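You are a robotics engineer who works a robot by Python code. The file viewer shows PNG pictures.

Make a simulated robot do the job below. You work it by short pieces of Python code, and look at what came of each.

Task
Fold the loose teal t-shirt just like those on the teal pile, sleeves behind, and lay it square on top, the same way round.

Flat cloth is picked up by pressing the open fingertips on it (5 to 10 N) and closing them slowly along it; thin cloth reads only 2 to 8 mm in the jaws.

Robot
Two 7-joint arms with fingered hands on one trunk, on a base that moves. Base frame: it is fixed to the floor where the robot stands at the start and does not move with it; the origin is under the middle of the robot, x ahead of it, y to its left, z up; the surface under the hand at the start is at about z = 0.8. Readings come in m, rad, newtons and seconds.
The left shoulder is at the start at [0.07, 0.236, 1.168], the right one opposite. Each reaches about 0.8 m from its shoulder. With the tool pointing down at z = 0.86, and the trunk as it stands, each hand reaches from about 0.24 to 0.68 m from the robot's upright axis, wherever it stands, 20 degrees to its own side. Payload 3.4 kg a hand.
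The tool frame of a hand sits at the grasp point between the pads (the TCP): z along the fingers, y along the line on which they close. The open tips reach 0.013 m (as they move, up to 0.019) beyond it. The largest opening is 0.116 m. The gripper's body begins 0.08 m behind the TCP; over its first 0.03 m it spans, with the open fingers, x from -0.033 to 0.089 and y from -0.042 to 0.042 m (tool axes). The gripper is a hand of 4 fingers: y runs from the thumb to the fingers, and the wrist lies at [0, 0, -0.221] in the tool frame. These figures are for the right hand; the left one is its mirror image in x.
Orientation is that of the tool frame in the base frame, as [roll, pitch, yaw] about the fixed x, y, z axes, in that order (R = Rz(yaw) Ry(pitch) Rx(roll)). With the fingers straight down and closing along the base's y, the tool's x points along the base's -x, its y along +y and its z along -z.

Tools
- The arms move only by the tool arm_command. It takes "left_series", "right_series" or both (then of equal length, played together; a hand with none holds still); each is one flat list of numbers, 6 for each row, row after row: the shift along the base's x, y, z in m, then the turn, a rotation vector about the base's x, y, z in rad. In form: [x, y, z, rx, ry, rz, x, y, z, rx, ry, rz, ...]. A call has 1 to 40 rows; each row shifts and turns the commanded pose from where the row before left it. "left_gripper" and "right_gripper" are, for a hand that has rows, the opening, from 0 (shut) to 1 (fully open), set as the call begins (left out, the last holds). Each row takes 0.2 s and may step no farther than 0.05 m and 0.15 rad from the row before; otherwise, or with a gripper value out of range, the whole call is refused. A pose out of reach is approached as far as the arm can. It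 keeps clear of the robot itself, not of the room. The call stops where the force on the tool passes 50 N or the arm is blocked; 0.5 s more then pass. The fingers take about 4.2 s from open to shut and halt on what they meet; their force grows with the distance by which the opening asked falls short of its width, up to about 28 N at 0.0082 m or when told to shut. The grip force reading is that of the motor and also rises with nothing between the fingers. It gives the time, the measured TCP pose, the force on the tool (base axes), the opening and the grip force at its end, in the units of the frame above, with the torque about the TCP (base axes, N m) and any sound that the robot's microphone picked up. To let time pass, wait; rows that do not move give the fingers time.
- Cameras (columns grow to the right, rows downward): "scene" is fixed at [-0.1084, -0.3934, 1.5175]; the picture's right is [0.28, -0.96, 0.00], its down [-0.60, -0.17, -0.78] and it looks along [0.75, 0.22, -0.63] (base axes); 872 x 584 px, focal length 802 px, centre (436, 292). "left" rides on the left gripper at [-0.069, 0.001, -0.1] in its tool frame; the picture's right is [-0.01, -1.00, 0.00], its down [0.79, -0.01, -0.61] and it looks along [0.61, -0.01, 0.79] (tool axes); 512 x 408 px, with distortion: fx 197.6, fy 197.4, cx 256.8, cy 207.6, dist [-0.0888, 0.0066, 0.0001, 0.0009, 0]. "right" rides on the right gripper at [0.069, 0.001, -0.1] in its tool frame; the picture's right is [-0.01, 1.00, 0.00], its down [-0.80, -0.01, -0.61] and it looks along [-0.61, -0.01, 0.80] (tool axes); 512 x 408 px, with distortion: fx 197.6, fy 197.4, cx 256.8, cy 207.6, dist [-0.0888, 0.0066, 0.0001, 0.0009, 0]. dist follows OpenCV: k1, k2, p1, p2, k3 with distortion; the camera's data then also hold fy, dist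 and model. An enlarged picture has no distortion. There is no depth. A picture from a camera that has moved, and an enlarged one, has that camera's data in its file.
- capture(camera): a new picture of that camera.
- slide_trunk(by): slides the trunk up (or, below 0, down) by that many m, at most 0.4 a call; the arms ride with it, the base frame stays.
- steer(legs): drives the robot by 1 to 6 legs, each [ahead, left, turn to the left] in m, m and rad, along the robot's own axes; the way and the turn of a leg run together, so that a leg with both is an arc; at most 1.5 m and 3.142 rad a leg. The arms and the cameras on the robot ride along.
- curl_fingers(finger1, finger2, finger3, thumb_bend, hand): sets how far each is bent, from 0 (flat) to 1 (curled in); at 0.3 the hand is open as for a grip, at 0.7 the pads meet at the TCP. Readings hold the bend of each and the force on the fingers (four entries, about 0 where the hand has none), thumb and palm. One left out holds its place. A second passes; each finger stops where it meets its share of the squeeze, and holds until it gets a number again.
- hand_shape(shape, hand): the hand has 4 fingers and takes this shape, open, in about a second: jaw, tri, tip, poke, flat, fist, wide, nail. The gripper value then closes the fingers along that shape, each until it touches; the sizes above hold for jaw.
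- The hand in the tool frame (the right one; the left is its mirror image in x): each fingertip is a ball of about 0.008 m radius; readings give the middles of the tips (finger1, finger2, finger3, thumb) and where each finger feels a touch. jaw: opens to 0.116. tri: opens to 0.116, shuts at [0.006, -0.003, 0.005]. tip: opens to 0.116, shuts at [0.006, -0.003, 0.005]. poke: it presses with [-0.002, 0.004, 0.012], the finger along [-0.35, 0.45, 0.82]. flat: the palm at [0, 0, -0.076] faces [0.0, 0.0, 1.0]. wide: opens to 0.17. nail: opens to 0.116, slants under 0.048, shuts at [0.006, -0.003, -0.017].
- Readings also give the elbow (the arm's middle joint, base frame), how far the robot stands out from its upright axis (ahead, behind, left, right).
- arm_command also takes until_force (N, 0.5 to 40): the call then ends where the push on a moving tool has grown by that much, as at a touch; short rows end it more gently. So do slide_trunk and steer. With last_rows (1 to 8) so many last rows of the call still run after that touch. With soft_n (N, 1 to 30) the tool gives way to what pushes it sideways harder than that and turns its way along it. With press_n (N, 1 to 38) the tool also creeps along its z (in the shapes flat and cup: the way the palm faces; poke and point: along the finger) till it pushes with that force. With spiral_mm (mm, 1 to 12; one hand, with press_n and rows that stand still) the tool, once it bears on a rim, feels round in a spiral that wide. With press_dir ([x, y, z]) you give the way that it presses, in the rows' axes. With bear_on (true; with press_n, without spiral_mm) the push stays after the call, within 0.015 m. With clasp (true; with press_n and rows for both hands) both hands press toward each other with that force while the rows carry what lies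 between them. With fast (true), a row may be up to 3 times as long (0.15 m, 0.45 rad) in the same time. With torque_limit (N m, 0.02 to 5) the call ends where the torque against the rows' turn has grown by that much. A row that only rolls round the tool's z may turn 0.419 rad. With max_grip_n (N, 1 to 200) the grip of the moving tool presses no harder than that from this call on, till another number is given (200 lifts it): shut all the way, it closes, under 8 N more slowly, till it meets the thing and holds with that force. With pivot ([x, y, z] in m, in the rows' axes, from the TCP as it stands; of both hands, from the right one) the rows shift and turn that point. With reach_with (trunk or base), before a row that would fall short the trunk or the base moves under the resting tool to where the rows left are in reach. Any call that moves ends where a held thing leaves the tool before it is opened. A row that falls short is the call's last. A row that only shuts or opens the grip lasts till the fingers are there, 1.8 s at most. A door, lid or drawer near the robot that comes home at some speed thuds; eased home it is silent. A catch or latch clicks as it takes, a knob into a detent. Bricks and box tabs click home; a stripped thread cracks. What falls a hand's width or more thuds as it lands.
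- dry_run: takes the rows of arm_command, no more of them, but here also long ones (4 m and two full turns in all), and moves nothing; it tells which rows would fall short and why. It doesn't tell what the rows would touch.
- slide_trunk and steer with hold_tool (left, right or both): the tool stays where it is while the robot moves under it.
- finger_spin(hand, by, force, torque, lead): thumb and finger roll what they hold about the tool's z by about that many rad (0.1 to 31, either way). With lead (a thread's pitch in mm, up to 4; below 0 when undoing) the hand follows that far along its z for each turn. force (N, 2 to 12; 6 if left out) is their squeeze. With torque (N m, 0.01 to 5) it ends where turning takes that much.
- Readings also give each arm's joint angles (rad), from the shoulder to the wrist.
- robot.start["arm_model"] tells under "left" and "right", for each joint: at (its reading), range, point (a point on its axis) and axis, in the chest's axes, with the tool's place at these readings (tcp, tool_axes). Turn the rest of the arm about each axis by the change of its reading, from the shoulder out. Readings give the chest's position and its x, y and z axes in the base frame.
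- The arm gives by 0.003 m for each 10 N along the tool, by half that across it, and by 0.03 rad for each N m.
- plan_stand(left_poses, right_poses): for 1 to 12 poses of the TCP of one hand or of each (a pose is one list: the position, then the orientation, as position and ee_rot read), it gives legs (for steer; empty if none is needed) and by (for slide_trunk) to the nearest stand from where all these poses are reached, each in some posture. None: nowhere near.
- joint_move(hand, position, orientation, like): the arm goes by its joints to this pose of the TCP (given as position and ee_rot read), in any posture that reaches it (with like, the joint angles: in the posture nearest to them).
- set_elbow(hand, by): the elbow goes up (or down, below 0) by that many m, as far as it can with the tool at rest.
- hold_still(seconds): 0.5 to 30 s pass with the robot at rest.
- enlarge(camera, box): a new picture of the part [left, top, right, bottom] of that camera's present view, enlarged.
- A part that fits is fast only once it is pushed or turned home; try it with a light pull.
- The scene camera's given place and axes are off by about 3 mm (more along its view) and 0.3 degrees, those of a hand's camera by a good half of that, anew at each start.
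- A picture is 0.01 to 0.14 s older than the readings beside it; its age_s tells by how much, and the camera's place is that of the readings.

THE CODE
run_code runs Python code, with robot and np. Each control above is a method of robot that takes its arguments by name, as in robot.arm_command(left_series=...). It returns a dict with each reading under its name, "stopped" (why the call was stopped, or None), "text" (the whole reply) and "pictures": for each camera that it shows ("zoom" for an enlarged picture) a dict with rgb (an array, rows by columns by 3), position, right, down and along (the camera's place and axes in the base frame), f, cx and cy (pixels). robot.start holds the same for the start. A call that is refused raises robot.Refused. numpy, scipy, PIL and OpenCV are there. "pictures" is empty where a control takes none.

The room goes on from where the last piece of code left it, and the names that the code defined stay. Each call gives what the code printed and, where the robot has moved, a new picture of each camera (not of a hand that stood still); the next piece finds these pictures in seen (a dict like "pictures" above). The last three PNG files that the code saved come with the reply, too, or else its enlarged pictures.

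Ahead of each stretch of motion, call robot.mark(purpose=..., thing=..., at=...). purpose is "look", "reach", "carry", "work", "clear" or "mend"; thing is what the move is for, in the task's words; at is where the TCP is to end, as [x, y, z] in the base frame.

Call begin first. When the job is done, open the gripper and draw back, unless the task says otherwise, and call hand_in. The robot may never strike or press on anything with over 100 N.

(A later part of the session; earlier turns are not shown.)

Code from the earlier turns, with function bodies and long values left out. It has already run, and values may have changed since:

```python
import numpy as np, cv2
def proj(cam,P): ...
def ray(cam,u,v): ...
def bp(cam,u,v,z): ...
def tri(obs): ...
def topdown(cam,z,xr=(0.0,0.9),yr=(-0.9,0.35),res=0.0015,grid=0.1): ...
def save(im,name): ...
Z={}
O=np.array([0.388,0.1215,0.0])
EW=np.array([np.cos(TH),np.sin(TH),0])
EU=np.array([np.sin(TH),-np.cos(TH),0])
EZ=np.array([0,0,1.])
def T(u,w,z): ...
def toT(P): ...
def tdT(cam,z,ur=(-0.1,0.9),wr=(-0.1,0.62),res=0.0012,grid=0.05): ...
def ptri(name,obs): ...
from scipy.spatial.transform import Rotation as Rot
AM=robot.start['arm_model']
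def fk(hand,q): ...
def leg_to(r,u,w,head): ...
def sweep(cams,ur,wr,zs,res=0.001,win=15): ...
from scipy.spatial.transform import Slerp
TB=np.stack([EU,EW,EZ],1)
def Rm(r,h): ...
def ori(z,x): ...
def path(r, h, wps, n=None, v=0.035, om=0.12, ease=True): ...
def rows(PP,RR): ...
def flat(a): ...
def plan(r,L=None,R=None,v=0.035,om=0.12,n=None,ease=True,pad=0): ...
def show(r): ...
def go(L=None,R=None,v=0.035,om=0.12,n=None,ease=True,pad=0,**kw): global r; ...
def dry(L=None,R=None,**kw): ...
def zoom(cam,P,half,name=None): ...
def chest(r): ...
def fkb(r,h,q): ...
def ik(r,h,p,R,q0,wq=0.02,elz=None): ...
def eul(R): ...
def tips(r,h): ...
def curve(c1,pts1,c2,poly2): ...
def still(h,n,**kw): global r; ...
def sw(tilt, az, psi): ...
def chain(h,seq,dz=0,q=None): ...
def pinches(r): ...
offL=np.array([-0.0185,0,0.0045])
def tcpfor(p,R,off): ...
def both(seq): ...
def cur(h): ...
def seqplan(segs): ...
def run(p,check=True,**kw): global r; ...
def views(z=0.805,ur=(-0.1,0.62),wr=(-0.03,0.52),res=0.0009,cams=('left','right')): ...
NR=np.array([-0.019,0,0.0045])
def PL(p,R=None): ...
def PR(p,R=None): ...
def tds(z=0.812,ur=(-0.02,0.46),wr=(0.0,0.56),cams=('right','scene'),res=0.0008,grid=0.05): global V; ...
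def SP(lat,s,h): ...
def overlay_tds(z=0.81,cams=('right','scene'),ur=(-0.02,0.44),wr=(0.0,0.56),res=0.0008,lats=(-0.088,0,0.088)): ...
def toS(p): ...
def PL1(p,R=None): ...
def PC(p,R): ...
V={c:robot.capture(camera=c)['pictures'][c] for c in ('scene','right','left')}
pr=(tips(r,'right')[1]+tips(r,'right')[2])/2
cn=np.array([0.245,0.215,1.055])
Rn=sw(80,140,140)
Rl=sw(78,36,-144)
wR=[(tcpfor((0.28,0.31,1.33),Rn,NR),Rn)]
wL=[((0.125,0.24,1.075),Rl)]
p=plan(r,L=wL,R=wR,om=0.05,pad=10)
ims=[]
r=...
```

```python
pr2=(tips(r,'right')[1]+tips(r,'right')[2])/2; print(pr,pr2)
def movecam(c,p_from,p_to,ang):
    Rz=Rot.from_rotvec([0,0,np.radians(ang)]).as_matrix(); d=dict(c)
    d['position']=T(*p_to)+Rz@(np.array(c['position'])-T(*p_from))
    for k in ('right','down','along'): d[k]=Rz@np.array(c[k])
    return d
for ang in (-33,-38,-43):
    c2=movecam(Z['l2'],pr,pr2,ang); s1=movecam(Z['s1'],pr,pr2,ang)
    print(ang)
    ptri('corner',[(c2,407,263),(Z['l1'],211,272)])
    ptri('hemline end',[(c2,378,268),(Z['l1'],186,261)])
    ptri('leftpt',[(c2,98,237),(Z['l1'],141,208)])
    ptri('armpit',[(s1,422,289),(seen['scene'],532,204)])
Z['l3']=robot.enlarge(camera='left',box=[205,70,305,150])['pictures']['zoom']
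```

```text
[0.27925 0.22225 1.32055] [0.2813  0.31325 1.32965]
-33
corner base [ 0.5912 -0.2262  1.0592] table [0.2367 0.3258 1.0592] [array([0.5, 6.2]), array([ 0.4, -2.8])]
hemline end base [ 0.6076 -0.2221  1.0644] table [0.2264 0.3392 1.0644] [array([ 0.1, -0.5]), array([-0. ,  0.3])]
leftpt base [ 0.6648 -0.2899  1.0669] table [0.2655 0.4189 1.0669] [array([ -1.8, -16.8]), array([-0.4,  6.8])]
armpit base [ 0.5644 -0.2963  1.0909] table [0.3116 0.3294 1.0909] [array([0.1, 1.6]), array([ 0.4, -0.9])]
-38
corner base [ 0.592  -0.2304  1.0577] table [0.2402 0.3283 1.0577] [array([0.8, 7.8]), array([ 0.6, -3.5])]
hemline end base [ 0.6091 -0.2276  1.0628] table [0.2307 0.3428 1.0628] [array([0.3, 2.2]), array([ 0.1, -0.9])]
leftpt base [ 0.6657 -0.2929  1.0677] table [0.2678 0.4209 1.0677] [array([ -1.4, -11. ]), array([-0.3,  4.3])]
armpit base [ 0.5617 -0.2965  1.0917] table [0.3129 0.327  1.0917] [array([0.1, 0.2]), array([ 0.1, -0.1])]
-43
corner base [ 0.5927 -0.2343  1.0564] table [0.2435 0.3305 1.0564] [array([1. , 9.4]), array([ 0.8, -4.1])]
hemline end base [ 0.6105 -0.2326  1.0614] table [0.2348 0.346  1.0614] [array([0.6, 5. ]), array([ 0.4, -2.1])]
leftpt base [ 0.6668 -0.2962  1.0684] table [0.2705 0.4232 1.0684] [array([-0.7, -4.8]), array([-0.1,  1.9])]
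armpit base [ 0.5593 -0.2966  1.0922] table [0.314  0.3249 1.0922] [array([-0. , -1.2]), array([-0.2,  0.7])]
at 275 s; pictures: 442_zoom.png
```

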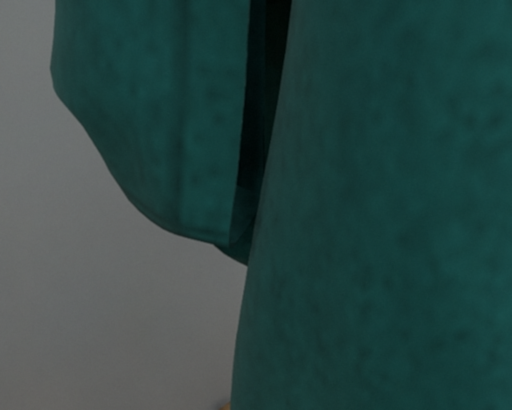

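```python
def mask(c):
    im=c['rgb'].astype(float); R_,G_,B_=im[...,0],im[...,1],im[...,2]
    return ((G_-R_)>0.35*(G_+8))&(G_>B_*0.97)|((G_<22))
cs=robot.capture(camera='scene')['pictures']['scene']; cl=robot.capture(camera='left')['pictures']['left']
cams=[cs,Z['l1'],movecam(Z['s1'],pr,pr2,-38),movecam(V['scene'],np.array([0.28,0.28,1.33]),pr2,30),movecam(V['left'],np.array([0.28,0.28,1.33]),pr2,30)]
out=[]
for zz in (1.03,1.075):
    us=np.arange(0.12,0.40,0.0006); ws=np.arange(0.46,0.18,-0.0006); W,U=np.meshgrid(ws,us,indexing='ij')
    P=O+U[...,None]*EU+W[...,None]*EW+zz*EZ
    acc=np.zeros(U.shape+(3,))
    cols=[(60,0,0),(0,110,0),(60,0,60),(60,0,0),(0,60,120)]
    for c,col in zip(cams,cols):
        uv=proj(c,P).astype(np.float32); m=cv2.remap(mask(c).astype(np.float32),uv[...,0],uv[...,1],cv2.INTER_LINEAR)
        acc+=m[...,None]*np.array(col)
    im=np.clip(acc,0,255).astype(np.uint8)
    for g in np.arange(0.15,0.46,0.05):
        cv2.line(im,(int((g-0.12)/0.0006),0),(int((g-0.12)/0.0006),999),(90,90,90),1); cv2.putText(im,'%.2f'%g,(int((g-0.12)/0.0006),12),0,0.4,(255,255,0))
        cv2.line(im,(0,int((0.46-g)/0.0006)),(999,int((0.46-g)/0.0006)),(90,90,90),1); cv2.putText(im,'%.2f'%g,(0,int((0.46-g)/0.0006)),0,0.4,(255,255,0))
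    for q in [(0.233,0.327),(0.2307,0.3428),(0.268,0.421),(0.313,0.327)]:
        cv2.circle(im,(int((q[0]-0.12)/0.0006),int((0.46-q[1])/0.0006)),4,(255,255,255),-1)
    out.append(im)
save(np.hstack(out),'a.png')
ptri('corner',[(movecam(Z['l2'],pr,pr2,-38),407,260),(Z['l3'],229,245)])
```

```text
corner base [ 0.5969 -0.2271  1.062 ] table [0.2353 0.3314 1.062 ] [array([0.4, 3.9]), array([ 0.7, -4.8])]
at 277 s; pictures: a.png
```

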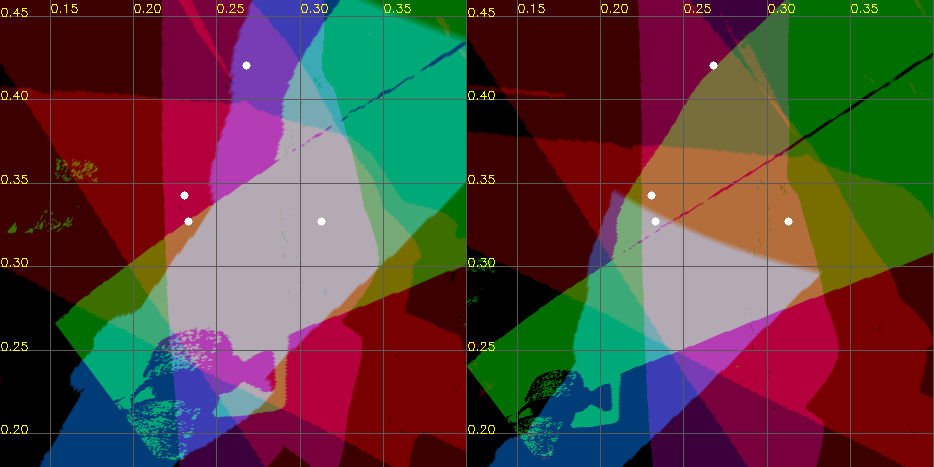

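```python
Rl=sw(80,40,-140)
wL=[(tcpfor((0.17,0.305,1.045),Rl,offL),Rl),(tcpfor((0.234,0.350,1.038),Rl,offL),Rl)]
chain('left',wL)
robot.mark(purpose="mend",thing="loose teal t-shirt, other hem corner",at=[float(x) for x in T(*wL[-1][0])])
p=plan(r,L=wL,v=0.018,pad=4)
run(p,left_gripper=0.36)
print(tips(r,'left'))
Z['l1']=robot.enlarge(camera='left',box=[150,50,370,225])['pictures']['zoom']
```

```text
left 0 [0.16414426 0.30008645 1.02756247] [ 1.11  1.06 -1.13  2.13 -2.15  0.34 -1.16] 0.0 0.0 [-0.243  -0.0241  1.028 ]
left 0 [0.22814426 0.34508645 1.02056247] [ 1.13  0.75 -1.15  1.9  -2.29  0.42 -1.13] 0.0 0.0 [-0.1845  0.0325  1.0049]
rows 16
t 280.4 stopped None
left [0.2291 0.3448 1.0203] x [-0.14 -0.11 -0.98] z [ 0.76  0.63 -0.17] F [1.5, 2.4, 0.2] w 0.0418 gf 0.2 ff [0.0, 0.0, 0.0, 0.1, 0.0, 0.0] 
   q [1.255, 0.792, -1.285, 1.913, -2.36, 0.361, -0.974] elbow [-0.1904  0.0344  1.027 ]
right [0.2823 0.3098 1.3487] x [-0.13  0.12  0.98] z [-0.75  0.64 -0.18] F [-8.4, -1.7, 2.3] w 0.0 gf 27.6 ff [0.0, 0.1, 0.0, 0.0, 0.0, 0.1] 
   q [1.915, 0.724, -1.023, 1.553, -1.44, 0.941, -1.417] elbow [0.6196 0.0328 1.174 ]
["left joints allow a turn about the tool's z of: [2.618, -4.712]"]
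[[0.2161 0.3718 1.0383]
 [0.2109 0.367  1.0006]
 [0.2486 0.3226 1.0002]
 [0.2548 0.3278 1.0366]]
at 281 s; pictures: scene, left, 447_zoom.png
```

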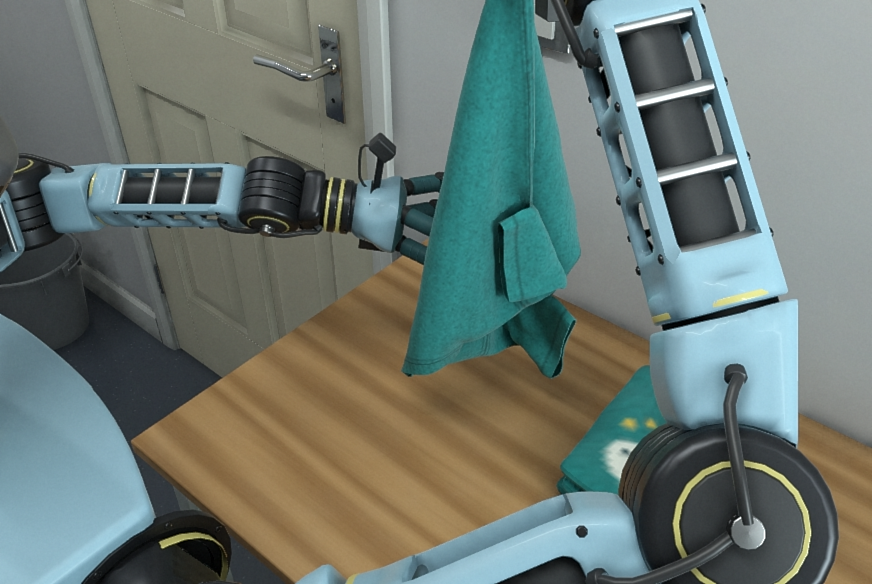

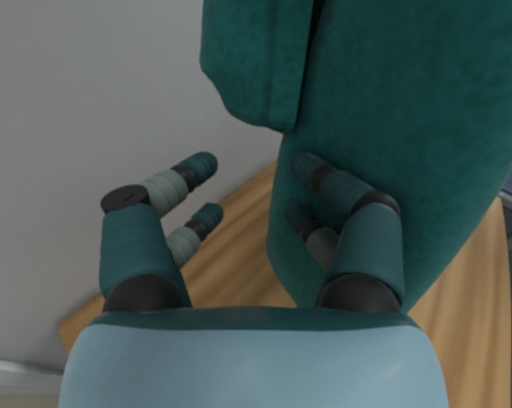

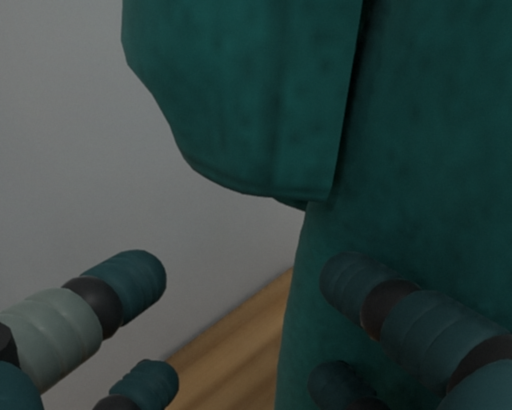

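```python
c=Z['l1']; print(c['f'],toT(c['position']))
Rl_=Rm(r,'left'); P0=np.array(r['left_position'])
for nm,(u_,v_) in dict(corner=(331,201),hemline=(273,196),b2=(200,173),inner=(305,210)).items():
    for zz in (1.058,1.062,1.066):
        P=bp(c,u_,v_,zz); print(nm,zz,toT(P),'tool',np.round(Rl_.T@(P-P0),4), 'dist',np.round(np.linalg.norm(toT(P)-pr2),4))
print(np.linalg.norm(np.array([0.2353,0.3314,1.062])-pr2))
print(np.array(r['left_fingertips']))
```

```text
416.6 [0.1626 0.2888 1.1051]
corner 1.058 [0.2524 0.3375 1.058 ] tool [-0.0395 -0.0203  0.0064] dist 0.2743
corner 1.062 [0.2448 0.3333 1.062 ] tool [-0.042  -0.0186 -0.0027] dist 0.2709
corner 1.066 [0.2371 0.3292 1.066 ] tool [-0.0444 -0.0168 -0.0118] dist 0.2678
hemline 1.058 [0.2453 0.35   1.058 ] tool [-0.0399 -0.0061  0.0089] dist 0.2765
hemline 1.062 [0.2383 0.3448 1.062 ] tool [-0.0423 -0.0056 -0.0003] dist 0.2729
hemline 1.066 [0.2312 0.3396 1.066 ] tool [-0.0447 -0.005  -0.0096] dist 0.2697
b2 1.058 [0.2434 0.3736 1.058 ] tool [-0.0422  0.0133  0.0224] dist 0.2808
b2 1.062 [0.2365 0.3664 1.062 ] tool [-0.0444  0.0121  0.012 ] dist 0.2765
b2 1.066 [0.2296 0.3592 1.066 ] tool [-0.0466  0.011   0.0016] dist 0.2726
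inner 1.058 [0.2444 0.3397 1.058 ] tool [-0.0387 -0.0135  0.0017] dist 0.2754
inner 1.062 [0.2374 0.3353 1.062 ] tool [-0.0412 -0.0123 -0.0069] dist 0.2721
inner 1.066 [0.2305 0.331  1.066 ] tool [-0.0437 -0.0112 -0.0156] dist 0.2691
0.2721799864060544
[[-0.0188  0.0292  0.0041]
 [ 0.0195  0.0286  0.0037]
 [ 0.0195 -0.0296  0.0042]
 [-0.0178 -0.0294  0.0058]]
at 281 s; pictures: none, as the robot has not moved
```

```python
RT=TB.T@Rl
tgt=np.array([0.2355,0.3498,1.0375])+0.010*np.array([np.cos(np.radians(42)),np.sin(np.radians(42)),0]); tgt[2]=1.074
Rl2=sw(80,46,-134)
mid=tgt.copy(); mid[2]=1.05
wL=[(tcpfor(mid,Rl2,offL),sw(80,43,-137)),(tcpfor(tgt,Rl2,offL),Rl2)]
p=plan(r,L=wL,v=0.010,pad=3)
run(p)
print(tips(r,'left'))
Z['l1']=robot.enlarge(camera='left',box=[150,50,370,225])['pictures']['zoom']
```

```text
rows 9
t 284.4 stopped None
left [0.2376 0.3511 1.0571] x [-0.12 -0.13 -0.99] z [ 0.68  0.71 -0.17] F [0.9, 1.3, 0.3] w 0.0418 gf 0.1 ff [0.1, 0.1, 0.0, 0.1, 0.0, 0.1] 
   q [1.239, 0.705, -1.162, 1.939, -2.501, 0.581, -0.829] elbow [-0.1728  0.0465  1.023 ]
right [0.2823 0.3097 1.3487] x [-0.13  0.12  0.98] z [-0.75  0.63 -0.18] F [-8.2, -2.1, 2.0] w 0.0 gf 28.3 ff [0.0, 0.0, 0.0, 0.0, 0.0, 0.0] 
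   q [1.915, 0.724, -1.023, 1.553, -1.44, 0.941, -1.417] elbow [0.6196 0.0328 1.174 ]
["left joints allow a turn about the tool's z of: [2.793, -3.665]"]
[[0.2215 0.3767 1.0748]
 [0.2173 0.3711 1.0371]
 [0.2595 0.3311 1.0373]
 [0.2648 0.3371 1.0738]]
at 285 s; pictures: scene, left, 451_zoom.png
```

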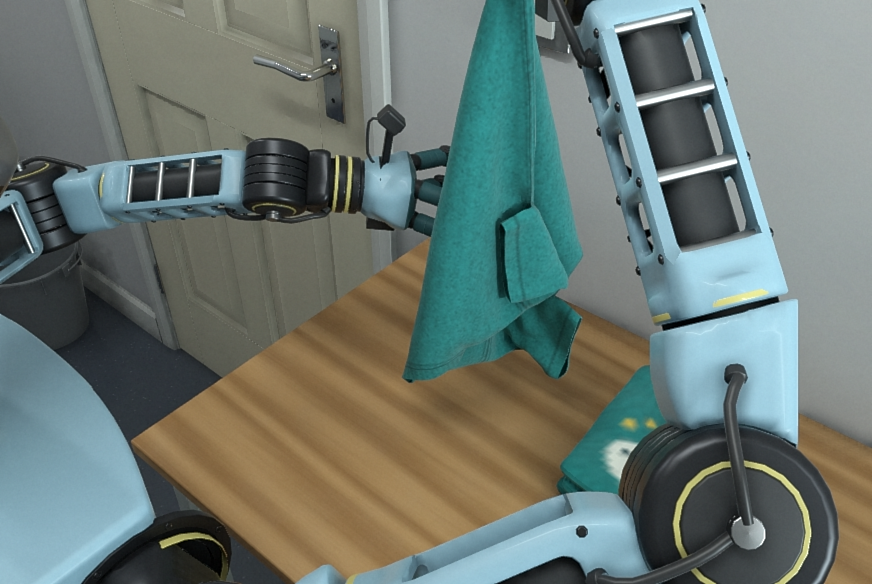

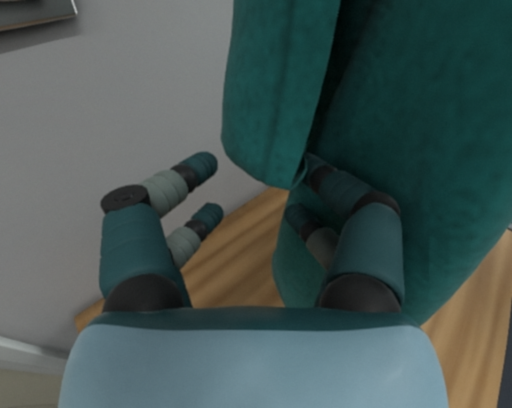

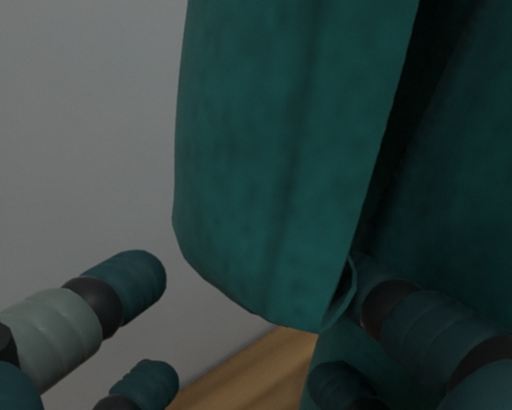

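```python
r=robot.arm_command(left_series=[0,0,0.003,0,0,0]+[0.0]*(6*8),left_gripper=0.0); show(r)
print(tips(r,'left'))
Z['l1']=robot.enlarge(camera='left',box=[170,90,340,225])['pictures']['zoom']
```

```text
t 288.9 stopped None
left [0.2377 0.3509 1.0602] x [-0.12 -0.13 -0.99] z [ 0.68  0.71 -0.17] F [1.2, 1.0, 0.3] w 0.0 gf 27.7 ff [0.0, 0.0, 0.0, 0.1, 0.0, 0.0] 
   q [1.246, 0.705, -1.161, 1.939, -2.492, 0.586, -0.831] elbow [-0.1722  0.0478  1.024 ]
right [0.2823 0.3097 1.3487] x [-0.13  0.12  0.98] z [-0.75  0.63 -0.18] F [-8.5, -1.9, 2.1] w 0.0 gf 27.9 ff [0.1, 0.0, 0.0, 0.1, 0.0, 0.1] 
   q [1.915, 0.724, -1.023, 1.553, -1.44, 0.941, -1.417] elbow [0.6196 0.0328 1.174 ]
["left joints allow a turn about the tool's z of: [2.967, -3.84]"]
[[0.2317 0.3674 1.0783]
 [0.23   0.3571 1.0409]
 [0.2346 0.3497 1.041 ]
 [0.2428 0.3549 1.0776]]
at 289 s; pictures: scene, left, 454_zoom.png
```

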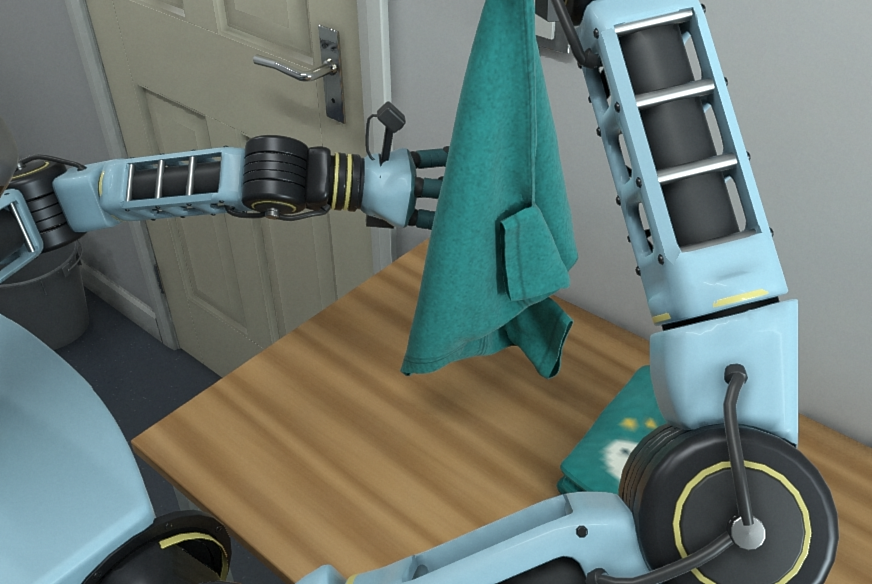

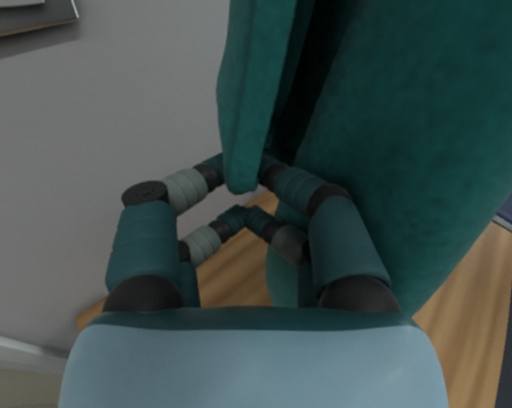

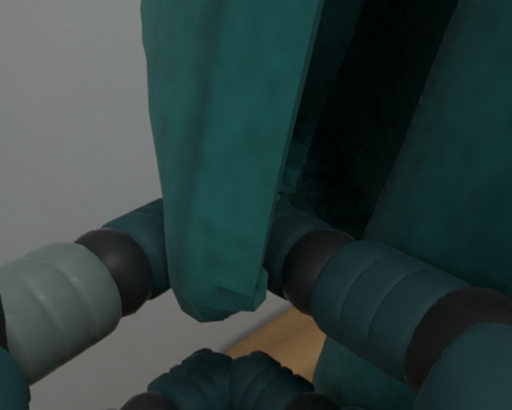

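```python
def pin(r):
    tl,tr=tips(r,'left'),tips(r,'right'); a=(tl[0]+tl[3])/2; b=(tr[1]+tr[2])/2
    print('pinches',np.round(a,4),np.round(b,4),'dist',round(np.linalg.norm(a-b),4)); return a,b
a,b=pin(r)
oL=Rm(r,'left').T@(T(*a)-np.array(r['left_position'])); oR=Rm(r,'right').T@(T(*b)-np.array(r['right_position'])); print(oL,oR)
RL0,RR0=Rm(r,'left'),Rm(r,'right'); RL1,RR1=sw(62,62,200),sw(68,140,160)
sl=Slerp([0,1],Rot.from_matrix([RL0,RL1])); sr=Slerp([0,1],Rot.from_matrix([RR0,RR1]))
bE=np.array([0.30,0.30,1.31]); d0=a-b; d1=np.array([-0.252,0,0])
wL=[];wR=[]
for s in (0.2,0.4,0.6,0.8,1.0):
    ang=np.arccos(d0@d1/np.linalg.norm(d0)/np.linalg.norm(d1))
    d=np.sin((1-s)*ang)*d0+np.sin(s*ang)*d1; d=d/np.linalg.norm(d)*(0.240 if s<1 else 0.250)
    pb=b+(bE-b)*s
    wL.append((np.round(tcpfor(pb+d,sl(s).as_matrix(),oL),4),sl(s).as_matrix())); wR.append((np.round(tcpfor(pb,sr(s).as_matrix(),oR),4),sr(s).as_matrix()))
chain('left',wL); chain('right',wR)
p=plan(r,L=wL,R=wR,v=0.025,pad=5); print(len(p['left_series'])//6,robot.dry_run(**p)['text'][:300])
```

```text
pinches [0.2372 0.3611 1.078 ] [0.2824 0.3128 1.329 ] dist 0.2597
[-0.01873435  0.00730695  0.00390228] [-0.01898672  0.00245478  0.00540465]
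left 0 [0.1801 0.3416 1.0947] [ 1.39  0.87 -1.16  2.   -2.18  0.66 -1.1 ] 0.0 0.0 [-0.2096  0.0255  1.0609]
left 0 [0.1262 0.3327 1.1267] [ 1.49  1.   -1.11  2.01 -1.91  0.77 -1.38] 0.0 0.0 [-0.2335  0.0003  1.0832]
left 0 [0.0836 0.3211 1.1732] [ 1.61  1.05 -1.05  1.97 -1.72  0.95 -1.6 ] 0.0 0.0 [-0.2418 -0.0122  1.1045]
left 0 [0.0565 0.3074 1.231 ] [ 1.77  1.01 -1.    1.86 -1.63  1.18 -1.76] 0.0 0.0 [-0.2349 -0.0085  1.1323]
left 0 [0.038  0.2925 1.2952] [ 1.96  0.9  -0.99  1.68 -1.6   1.4  -1.91] 0.0 0.0 [-0.216   0.0001  1.1705]
right 0 [0.2845 0.3066 1.3447] [ 1.92  0.72 -1.02  1.53 -1.41  0.99 -1.51] 0.0 0.0 [0.6174 0.034  1.1755]
right 0 [0.2866 0.3035 1.3407] [ 1.93  0.71 -1.02  1.52 -1.4   1.04 -1.59] 0.0 0.0 [0.6162 0.0337 1.1784]
right 0 [0.2888 0.3004 1.3365] [ 1.95  0.71 -1.02  1.5  -1.38  1.09 -1.67] 0.0 0.0 [0.615  0.0333 1.1813]
right 0 [0.291  0.2973 1.3322] [ 1.96  0.7  -1.03  1.49 -1.38  1.14 -1.74] 0.0 0.0 [0.6138 0.0328 1.1844]
right 0 [0.2933 0.2941 1.3278] [ 1.98  0.7  -1.03  1.49 -1.37  1.18 -1.8 ] 0.0 0.0 [0.6126 0.0321 1.1876]
22 every row is in reach
left fingertips at the last pose, as now bent (base frame): [[0.649, -0.043, 1.315], [0.656, -0.016, 1.288], [0.648, -0.018, 1.283], [0.637, -0.046, 1.304]]
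right fingertips at the last pose, as now bent (base frame): [[0.552, -0.258, 1.344], [0.546, -0.279, 1.313], [0.539, -0.
at 292 s; pictures: scene
```

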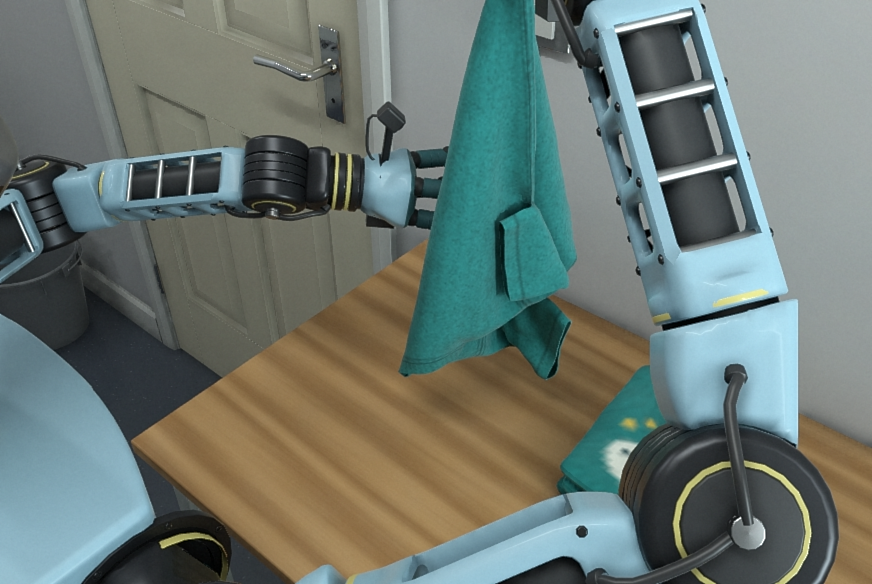

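```python
robot.mark(purpose="mend",thing="loose teal t-shirt, spread by its hem corners",at=[float(x) for x in T(*wL[-1][0])])
run(p); a,b=pin(r)
```

```text
rows 22
t 296.8 stopped None
left [0.0379 0.2928 1.295 ] x [-0.75  0.01 -0.66] z [ 0.42  0.78 -0.47] F [1.8, 1.4, 0.1] w 0.0003 gf 27.9 ff [0.0, 0.1, 0.0, 0.0, 0.0, 0.0] 
   q [2.0, 0.932, -1.056, 1.696, -1.571, 1.361, -1.913] elbow [-0.2203 -0.0093  1.177 ]
right [0.2924 0.2939 1.3279] x [-0.49 -0.04  0.87] z [-0.71  0.6  -0.37] F [-7.6, -1.7, 2.7] w 0.0 gf 28.2 ff [0.1, 0.0, 0.1, 0.1, 0.0, 0.0] 
   q [1.97, 0.705, -1.028, 1.506, -1.381, 1.178, -1.794] elbow [0.615  0.0308 1.189 ]
["left joints allow a turn about the tool's z of: [1.047, -4.887]", "right joints allow a turn about the tool's z of: [4.887, -1.222]"]
pinches [0.0503 0.2995 1.31  ] [0.2991 0.2998 1.3101] dist 0.2488
at 297 s; pictures: scene, right, left
```

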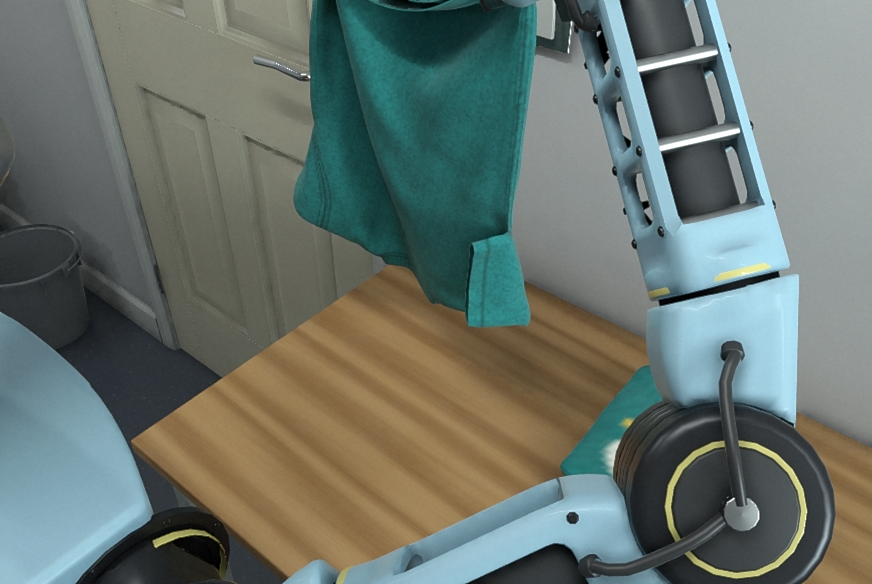

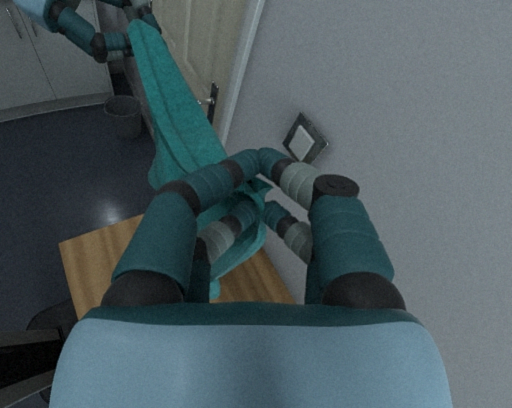

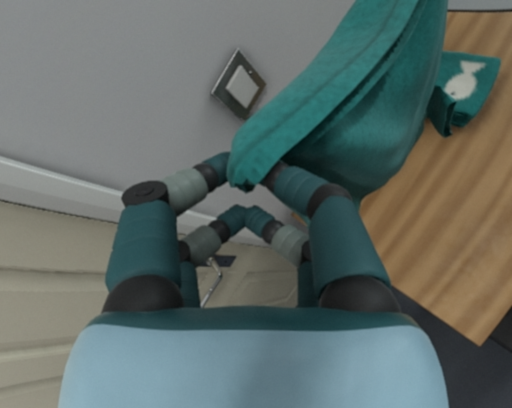

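```python
Z['s1']=robot.enlarge(camera='scene',box=[160,0,680,350])['pictures']['zoom']
Z['r1']=robot.enlarge(camera='right',box=[80,0,330,200])['pictures']['zoom']
Z['l1']=robot.enlarge(camera='left',box=[210,0,512,240])['pictures']['zoom']
```

```text
at 300 s; pictures: 461_zoom.png, 462_zoom.png, 463_zoom.png
```

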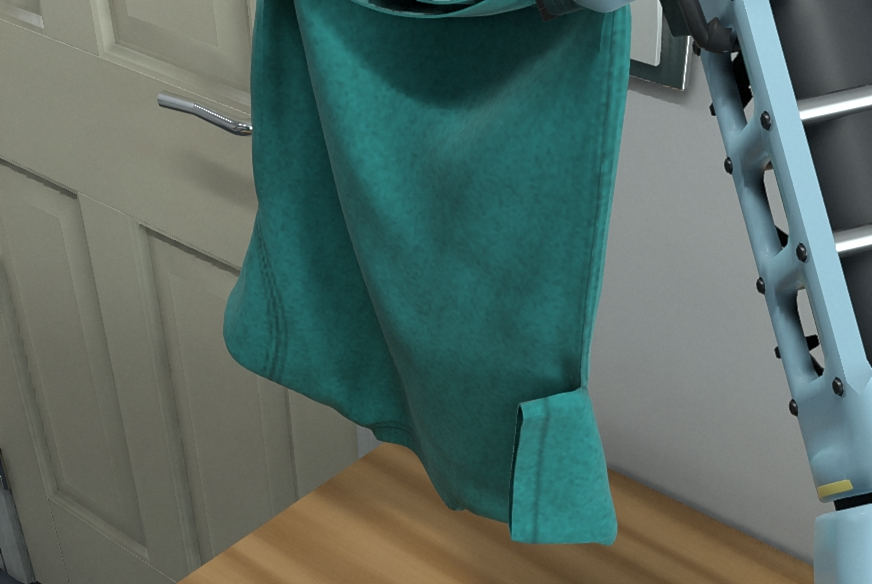

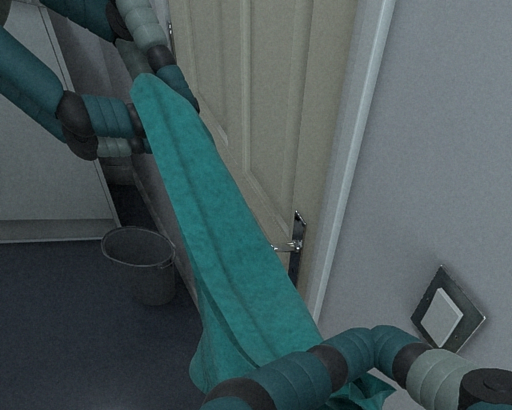

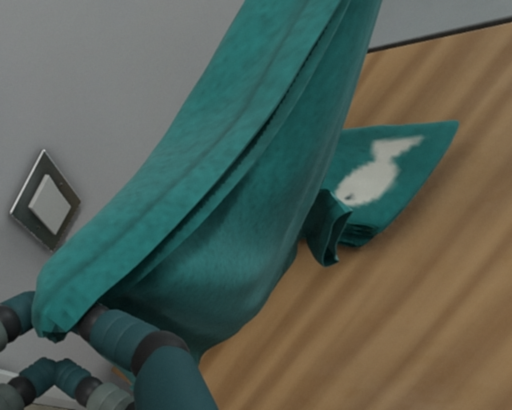

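```python
Z['l2']=robot.enlarge(camera='left',box=[400,80,490,152])['pictures']['zoom']
Z['r2']=robot.enlarge(camera='right',box=[120,100,240,196])['pictures']['zoom']
Z['s2']=robot.enlarge(camera='scene',box=[250,100,460,240])['pictures']['zoom']
ptri('cuff bottom',[(Z['s1'],512,542),(Z['l1'],325,266)])
ptri('cuff top',[(Z['s1'],520,403),(Z['l1'],352,211)])
ptri('armpit',[(Z['s1'],585,388),(Z['l1'],327,190)])
```

```text
cuff bottom base [ 0.5107 -0.2472  0.966 ] table [0.2883 0.2606 0.966 ] [array([ 3.2, -1.7]), array([1. , 1.4])]
cuff top base [ 0.5097 -0.247   1.0713] table [0.2885 0.2596 1.0713] [array([-1. ,  0.7]), array([-0.4, -0.6])]
armpit base [ 0.5298 -0.2792  1.0731] table [0.3099 0.2909 1.0731] [array([-4.,  3.]), array([-1.5, -2.3])]
at 303 s; pictures: 464_zoom.png, 465_zoom.png, 466_zoom.png
```

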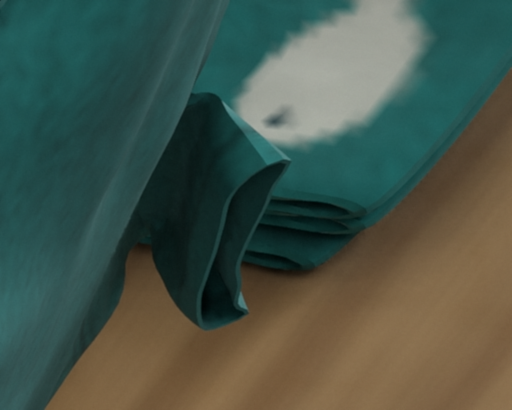

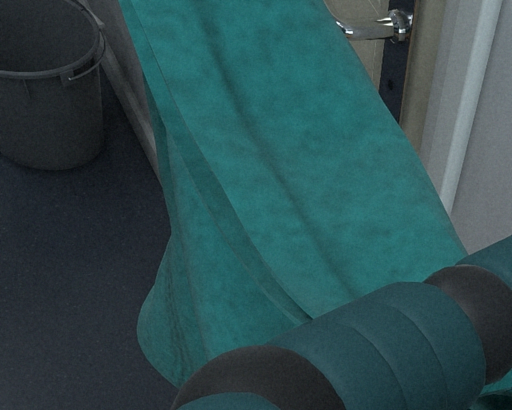

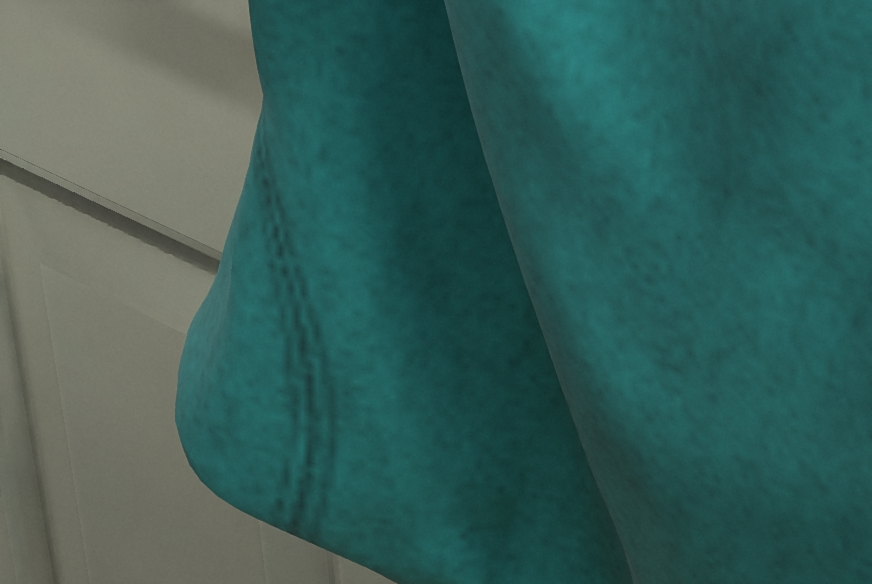

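```python
def both2(seq):
    L=[];R=[]
    for uc_,hw_,w,z,l,rr_ in seq:
        RL=sw(*l); RR=sw(*rr_)
        L.append((np.round(tcpfor((uc_-hw_,w,z),RL,oL),4),RL)); R.append((np.round(tcpfor((uc_+hw_,w,z),RR,oR),4),RR))
    return L,R
seq=[(0.20,0.131,0.42,1.29,(66,68,195),(68,130,160)),
     (0.205,0.133,0.495,1.24,(68,72,190),(68,122,160)),
     (0.215,0.133,0.47,1.19,(64,70,188),(64,124,162)),
     (0.215,0.133,0.30,1.03,(50,45,180),(50,145,178)),
     (0.215,0.133,0.17,0.90,(45,20,165),(45,165,195)),
     (0.215,0.133,0.075,0.835,(45,2,155),(45,178,205))]
wL,wR=both2(seq)
chain('left',wL); chain('right',wR)
p=plan(r,L=wL,R=wR,v=0.028,pad=1); print(len(p['left_series'])//6)
try: print(robot.dry_run(**p)['text'][:600])
except Exception as e: print(e)
```

```text
left 0 [0.0553 0.4142 1.276 ] [ 1.94  0.69 -1.19  1.37 -1.79  1.13 -2.14] 0.0 0.0 [-0.1714  0.0395  1.1786]
left 0 [0.0566 0.4902 1.2273] [ 1.85  0.57 -1.27  1.16 -1.9   0.94 -2.3 ] 0.0 0.0 [-0.1412  0.0644  1.1628]
left 0 [0.0662 0.4649 1.178 ] [ 1.79  0.67 -1.3   1.36 -1.91  0.96 -2.22] 0.0 0.0 [-0.1648  0.0555  1.1451]
left 0 [0.0658 0.2952 1.0184] [ 1.58  1.18 -1.34  2.03 -1.54  0.91 -2.27] 0.0 0.0 [-0.2597 -0.0397  1.0943]
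left 0 [0.0648 0.1688 0.8889] [ 1.35  1.45 -1.5   2.28 -1.29  0.78 -2.76] 0.0 0.0 [-0.2855 -0.1099  1.0761]
left 0 [0.065  0.0764 0.8236] [-0.29  0.99  0.05  2.37 -1.56  1.29 -2.95] 0.004 0.02 [-0.2459 -0.1841  0.9357]
right 0 [0.3217 0.4131 1.3061] [ 1.94  0.54 -1.12  1.11 -1.5   1.09 -2.12] 0.0 0.0 [0.5725 0.0572 1.1905]
right 0 [0.3264 0.4878 1.2545] [ 1.88  0.41 -1.2   0.91 -1.61  0.94 -2.27] 0.0 0.0 [0.5404 0.0762 1.1778]
right 0 [0.3361 0.4632 1.2045] [ 1.8   0.57 -1.22  1.16 -1.61  0.96 -2.2 ] 0.0 0.0 [0.5798 0.0666 1.1541]
right 0 [0.3366 0.2928 1.0446] [ 1.58  1.06 -1.27  1.92 -1.38  0.99 -2.24] 0.0 0.0 [ 0.6803 -0.0123  1.0987]
right 0 [0.3383 0.1606 0.9146] [ 1.36  1.35 -1.41  2.29 -1.28  0.85 -2.61] 0.0 0.0 [ 0.7159 -0.084   1.075 ]
right 0 [0.3403 0.0645 0.85  ] [ 1.2   1.52 -1.55  2.46 -1.27  0.76 -2.91] 0.001 0.0 [ 0.7264 -0.1287  1.0739]
36
every row is in reach
left fingertips at the last pose, as now bent (base frame): [[0.43, 0.011, 0.838], [0.451, 0.032, 0.814], [0.445, 0.039, 0.811], [0.419, 0.022, 0.833]]
right fingertips at the last pose, as now bent (base frame): [[0.317, -0.197, 0.859], [0.324, -0.228, 0.838], [0.309, -0.226, 0.832], [0.308, -0.198, 0.858]]
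at 306 s; pictures: scene
```

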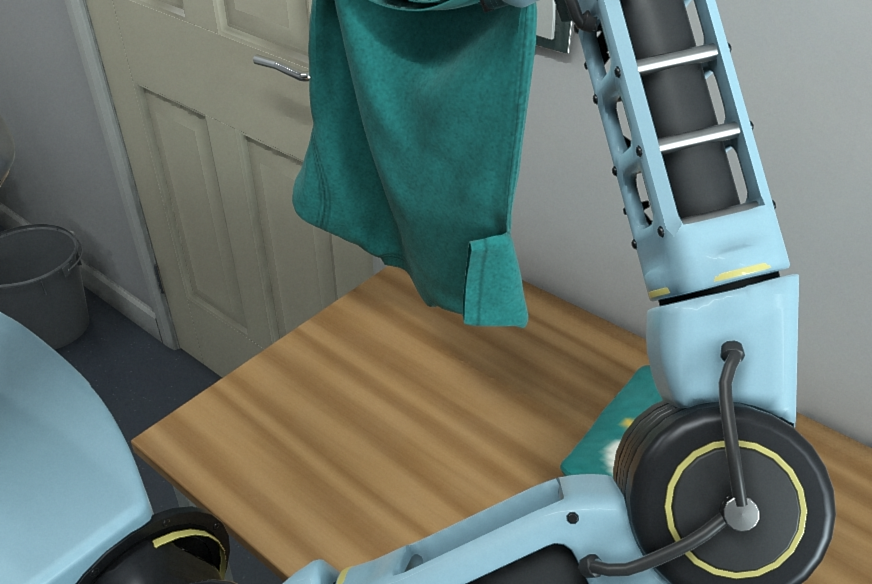

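```python
seq=[(0.19,0.131,0.42,1.29,(66,68,195),(68,130,160)),
     (0.195,0.134,0.49,1.25,(68,72,190),(68,122,160))]
wL,wR=both2(seq)
robot.mark(purpose="mend",thing="loose teal t-shirt, lay out face up",at=[float(x) for x in T(*wL[-1][0])])
p=plan(r,L=wL,R=wR,v=0.022,pad=4)
run(p); a,b=pin(r)
Z['s1']=robot.enlarge(camera='scene',box=[260,0,780,350])['pictures']['zoom']
```

```text
rows 16
t 310.3 stopped None
left [0.0446 0.485  1.2373] x [-0.9   0.1  -0.43] z [ 0.28  0.88 -0.38] F [2.7, 1.8, 0.3] w 0.0006 gf 27.8 ff [0.0, 0.0, 0.0, 0.1, 0.0, 0.0] 
   q [1.85, 0.597, -1.227, 1.175, -1.89, 0.983, -2.332] elbow [-0.1466  0.059   1.164 ]
right [0.3173 0.4826 1.2652] x [-0.68 -0.07  0.73] z [-0.49  0.78 -0.38] F [-7.9, -1.5, 2.9] w 0.0 gf 28.1 ff [0.0, 0.0, 0.1, 0.1, 0.1, 0.0] 
   q [1.901, 0.398, -1.187, 0.92, -1.634, 0.972, -2.229] elbow [0.5388 0.0749 1.183 ]
["left joints allow a turn about the tool's z of: [0.698, -5.76]", "right joints allow a turn about the tool's z of: [5.236, -0.698]"]
pinches [0.0598 0.4896 1.2512] [0.3288 0.4898 1.2506] dist 0.269
at 310 s; pictures: scene, right, left, 471_zoom.png
```

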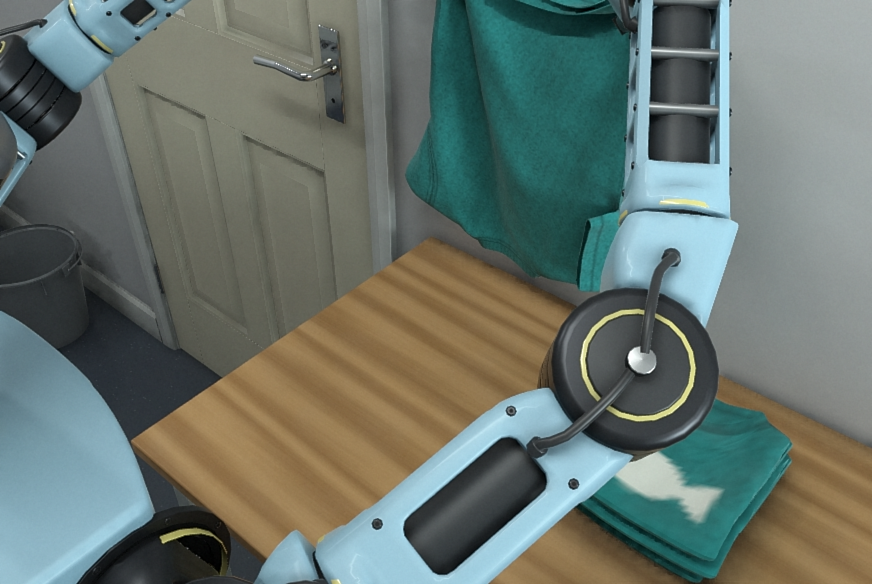

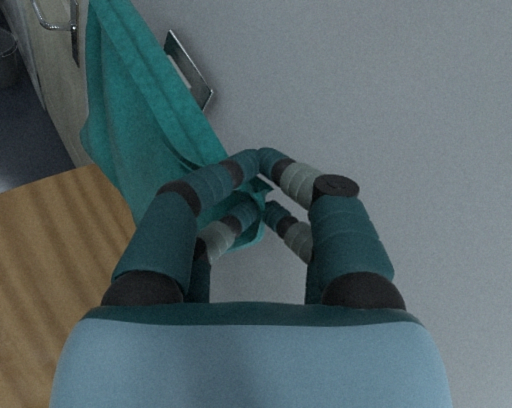

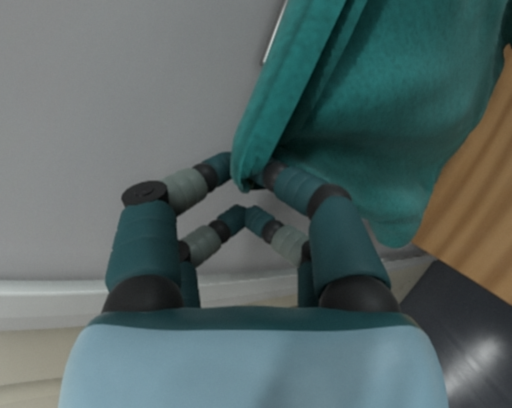

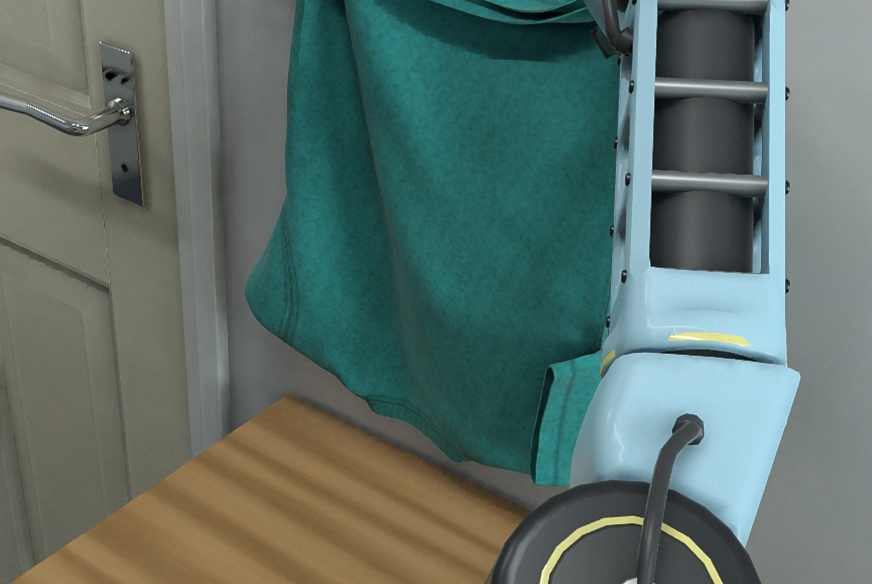

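```python
def onw(cam,u_,v_,w_):
    d=ray(cam,u_,v_); t=(w_-(cam['position']-O)@EW)/(d@EW); return toT(cam['position']+t*d)
for nm,px in dict(cR=(463,461),cL=(372,410),cuffR=(535,485),shL=(290,342),slL=(246,295),hem=(530,22)).items():
    print(nm,[onw(Z['s1'],*px,w_) for w_ in (0.46,0.49)])
print(proj(Z['s1'],T(*((a+b)/2))))
ptri('sleeveL',[(Z['s1'],248,305),(seen['left'],395,247)])
```

```text
cR [array([0.2458, 0.46  , 0.8902]), array([0.2278, 0.49  , 0.8636])]
cL [array([0.1575, 0.46  , 0.8979]), array([0.1357, 0.49  , 0.8717])]
cuffR [array([0.3093, 0.46  , 0.8992]), array([0.2939, 0.49  , 0.8729])]
shL [array([0.072 , 0.46  , 0.9269]), array([0.0466, 0.49  , 0.9019])]
slL [array([0.0248, 0.46  , 0.9531]), array([-0.0026,  0.49  ,  0.9292])]
hem [array([0.2623, 0.46  , 1.2321]), array([0.245, 0.49 , 1.22 ])]
[466.82180961 -44.94616591]
sleeveL base [ 0.8409 -0.0752  0.9179] table [-0.002   0.4938  0.9179] [array([ 1.8, -0.1]), array([0.2, 0.9])]
at 310 s; pictures: none, as the robot has not moved
```

```python
seq=[(0.205,0.138,0.488,1.195,(66,72,190),(66,122,160)),
     (0.215,0.139,0.445,1.148,(62,68,188),(62,126,163)),
     (0.215,0.139,0.30,1.005,(50,45,182),(50,145,176)),
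     (0.215,0.139,0.175,0.89,(45,22,178),(45,163,188)),
     (0.215,0.139,0.09,0.842,(42,6,172),(42,174,195))]
wL,wR=both2(seq)
chain('left',wL[-2:]); chain('right',wR[-2:])
robot.mark(purpose="mend",thing="loose teal t-shirt, lay out face up",at=[float(x) for x in T(*wL[-1][0])])
p=plan(r,L=wL,R=wR,v=0.024,pad=2)
run(p); a,b=pin(r); print(tips(r,'left'),tips(r,'right'))
tds(0.808,(-0.06,0.46),(-0.02,0.56),cams=('scene','left'))
```

```text
left 0 [0.0599 0.1695 0.8786] [ 1.41  1.47 -1.59  2.29 -1.32  0.73 -2.55] 0.0 0.0 [-0.2866 -0.114   1.0773]
left 0 [0.0589 0.0856 0.8316] [ 1.32  1.58 -1.68  2.4  -1.27  0.78 -2.73] 0.0 0.0 [-0.2909 -0.1429  1.0771]
right 0 [0.3437 0.1674 0.9053] [ 1.43  1.36 -1.52  2.28 -1.3   0.8  -2.51] 0.0 0.0 [ 0.7167 -0.0851  1.0787]
right 0 [0.3442 0.0819 0.8573] [ 1.34  1.49 -1.62  2.46 -1.35  0.79 -2.63] 0.001 0.0 [ 0.7254 -0.1208  1.0763]
rows 32
t 318.0 stopped None
left [0.059  0.0856 0.8314] x [-0.74  0.16 -0.65] z [ 0.67  0.08 -0.74] F [2.6, 0.8, 0.9] w 0.0006 gf 28.6 ff [0.0, 0.0, 0.0, 0.1, 0.0, 0.0] 
   q [1.098, 1.585, -1.47, 2.396, -1.26, 0.77, -2.742] elbow [-0.289  -0.1465  1.08  ]
right [0.3442 0.0823 0.8569] x [-0.73 -0.29  0.63] z [-0.67  0.08 -0.74] F [-5.6, -2.0, 2.6] w 0.0 gf 27.7 ff [0.1, 0.0, 0.1, 0.0, 0.1, 0.0] 
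   q [1.124, 1.492, -1.4, 2.47, -1.372, 0.796, -2.621] elbow [ 0.7273 -0.123   1.071 ]
["left joints allow a turn about the tool's z of: [0.175, -5.76]", "right joints allow a turn about the tool's z of: [5.585, -0.349]"]
pinches [0.0757 0.0908 0.8426] [0.3539 0.0905 0.8416] dist 0.2782
[[0.0768 0.0982 0.8435]
 [0.0472 0.0987 0.8187]
 [0.0449 0.0902 0.8188]
 [0.0746 0.0833 0.8417]] [[0.3243 0.0838 0.8655]
 [0.3529 0.0982 0.8441]
 [0.3549 0.0828 0.8391]
 [0.327  0.0747 0.8654]]
at 318 s; pictures: scene, right, left, a.png
```

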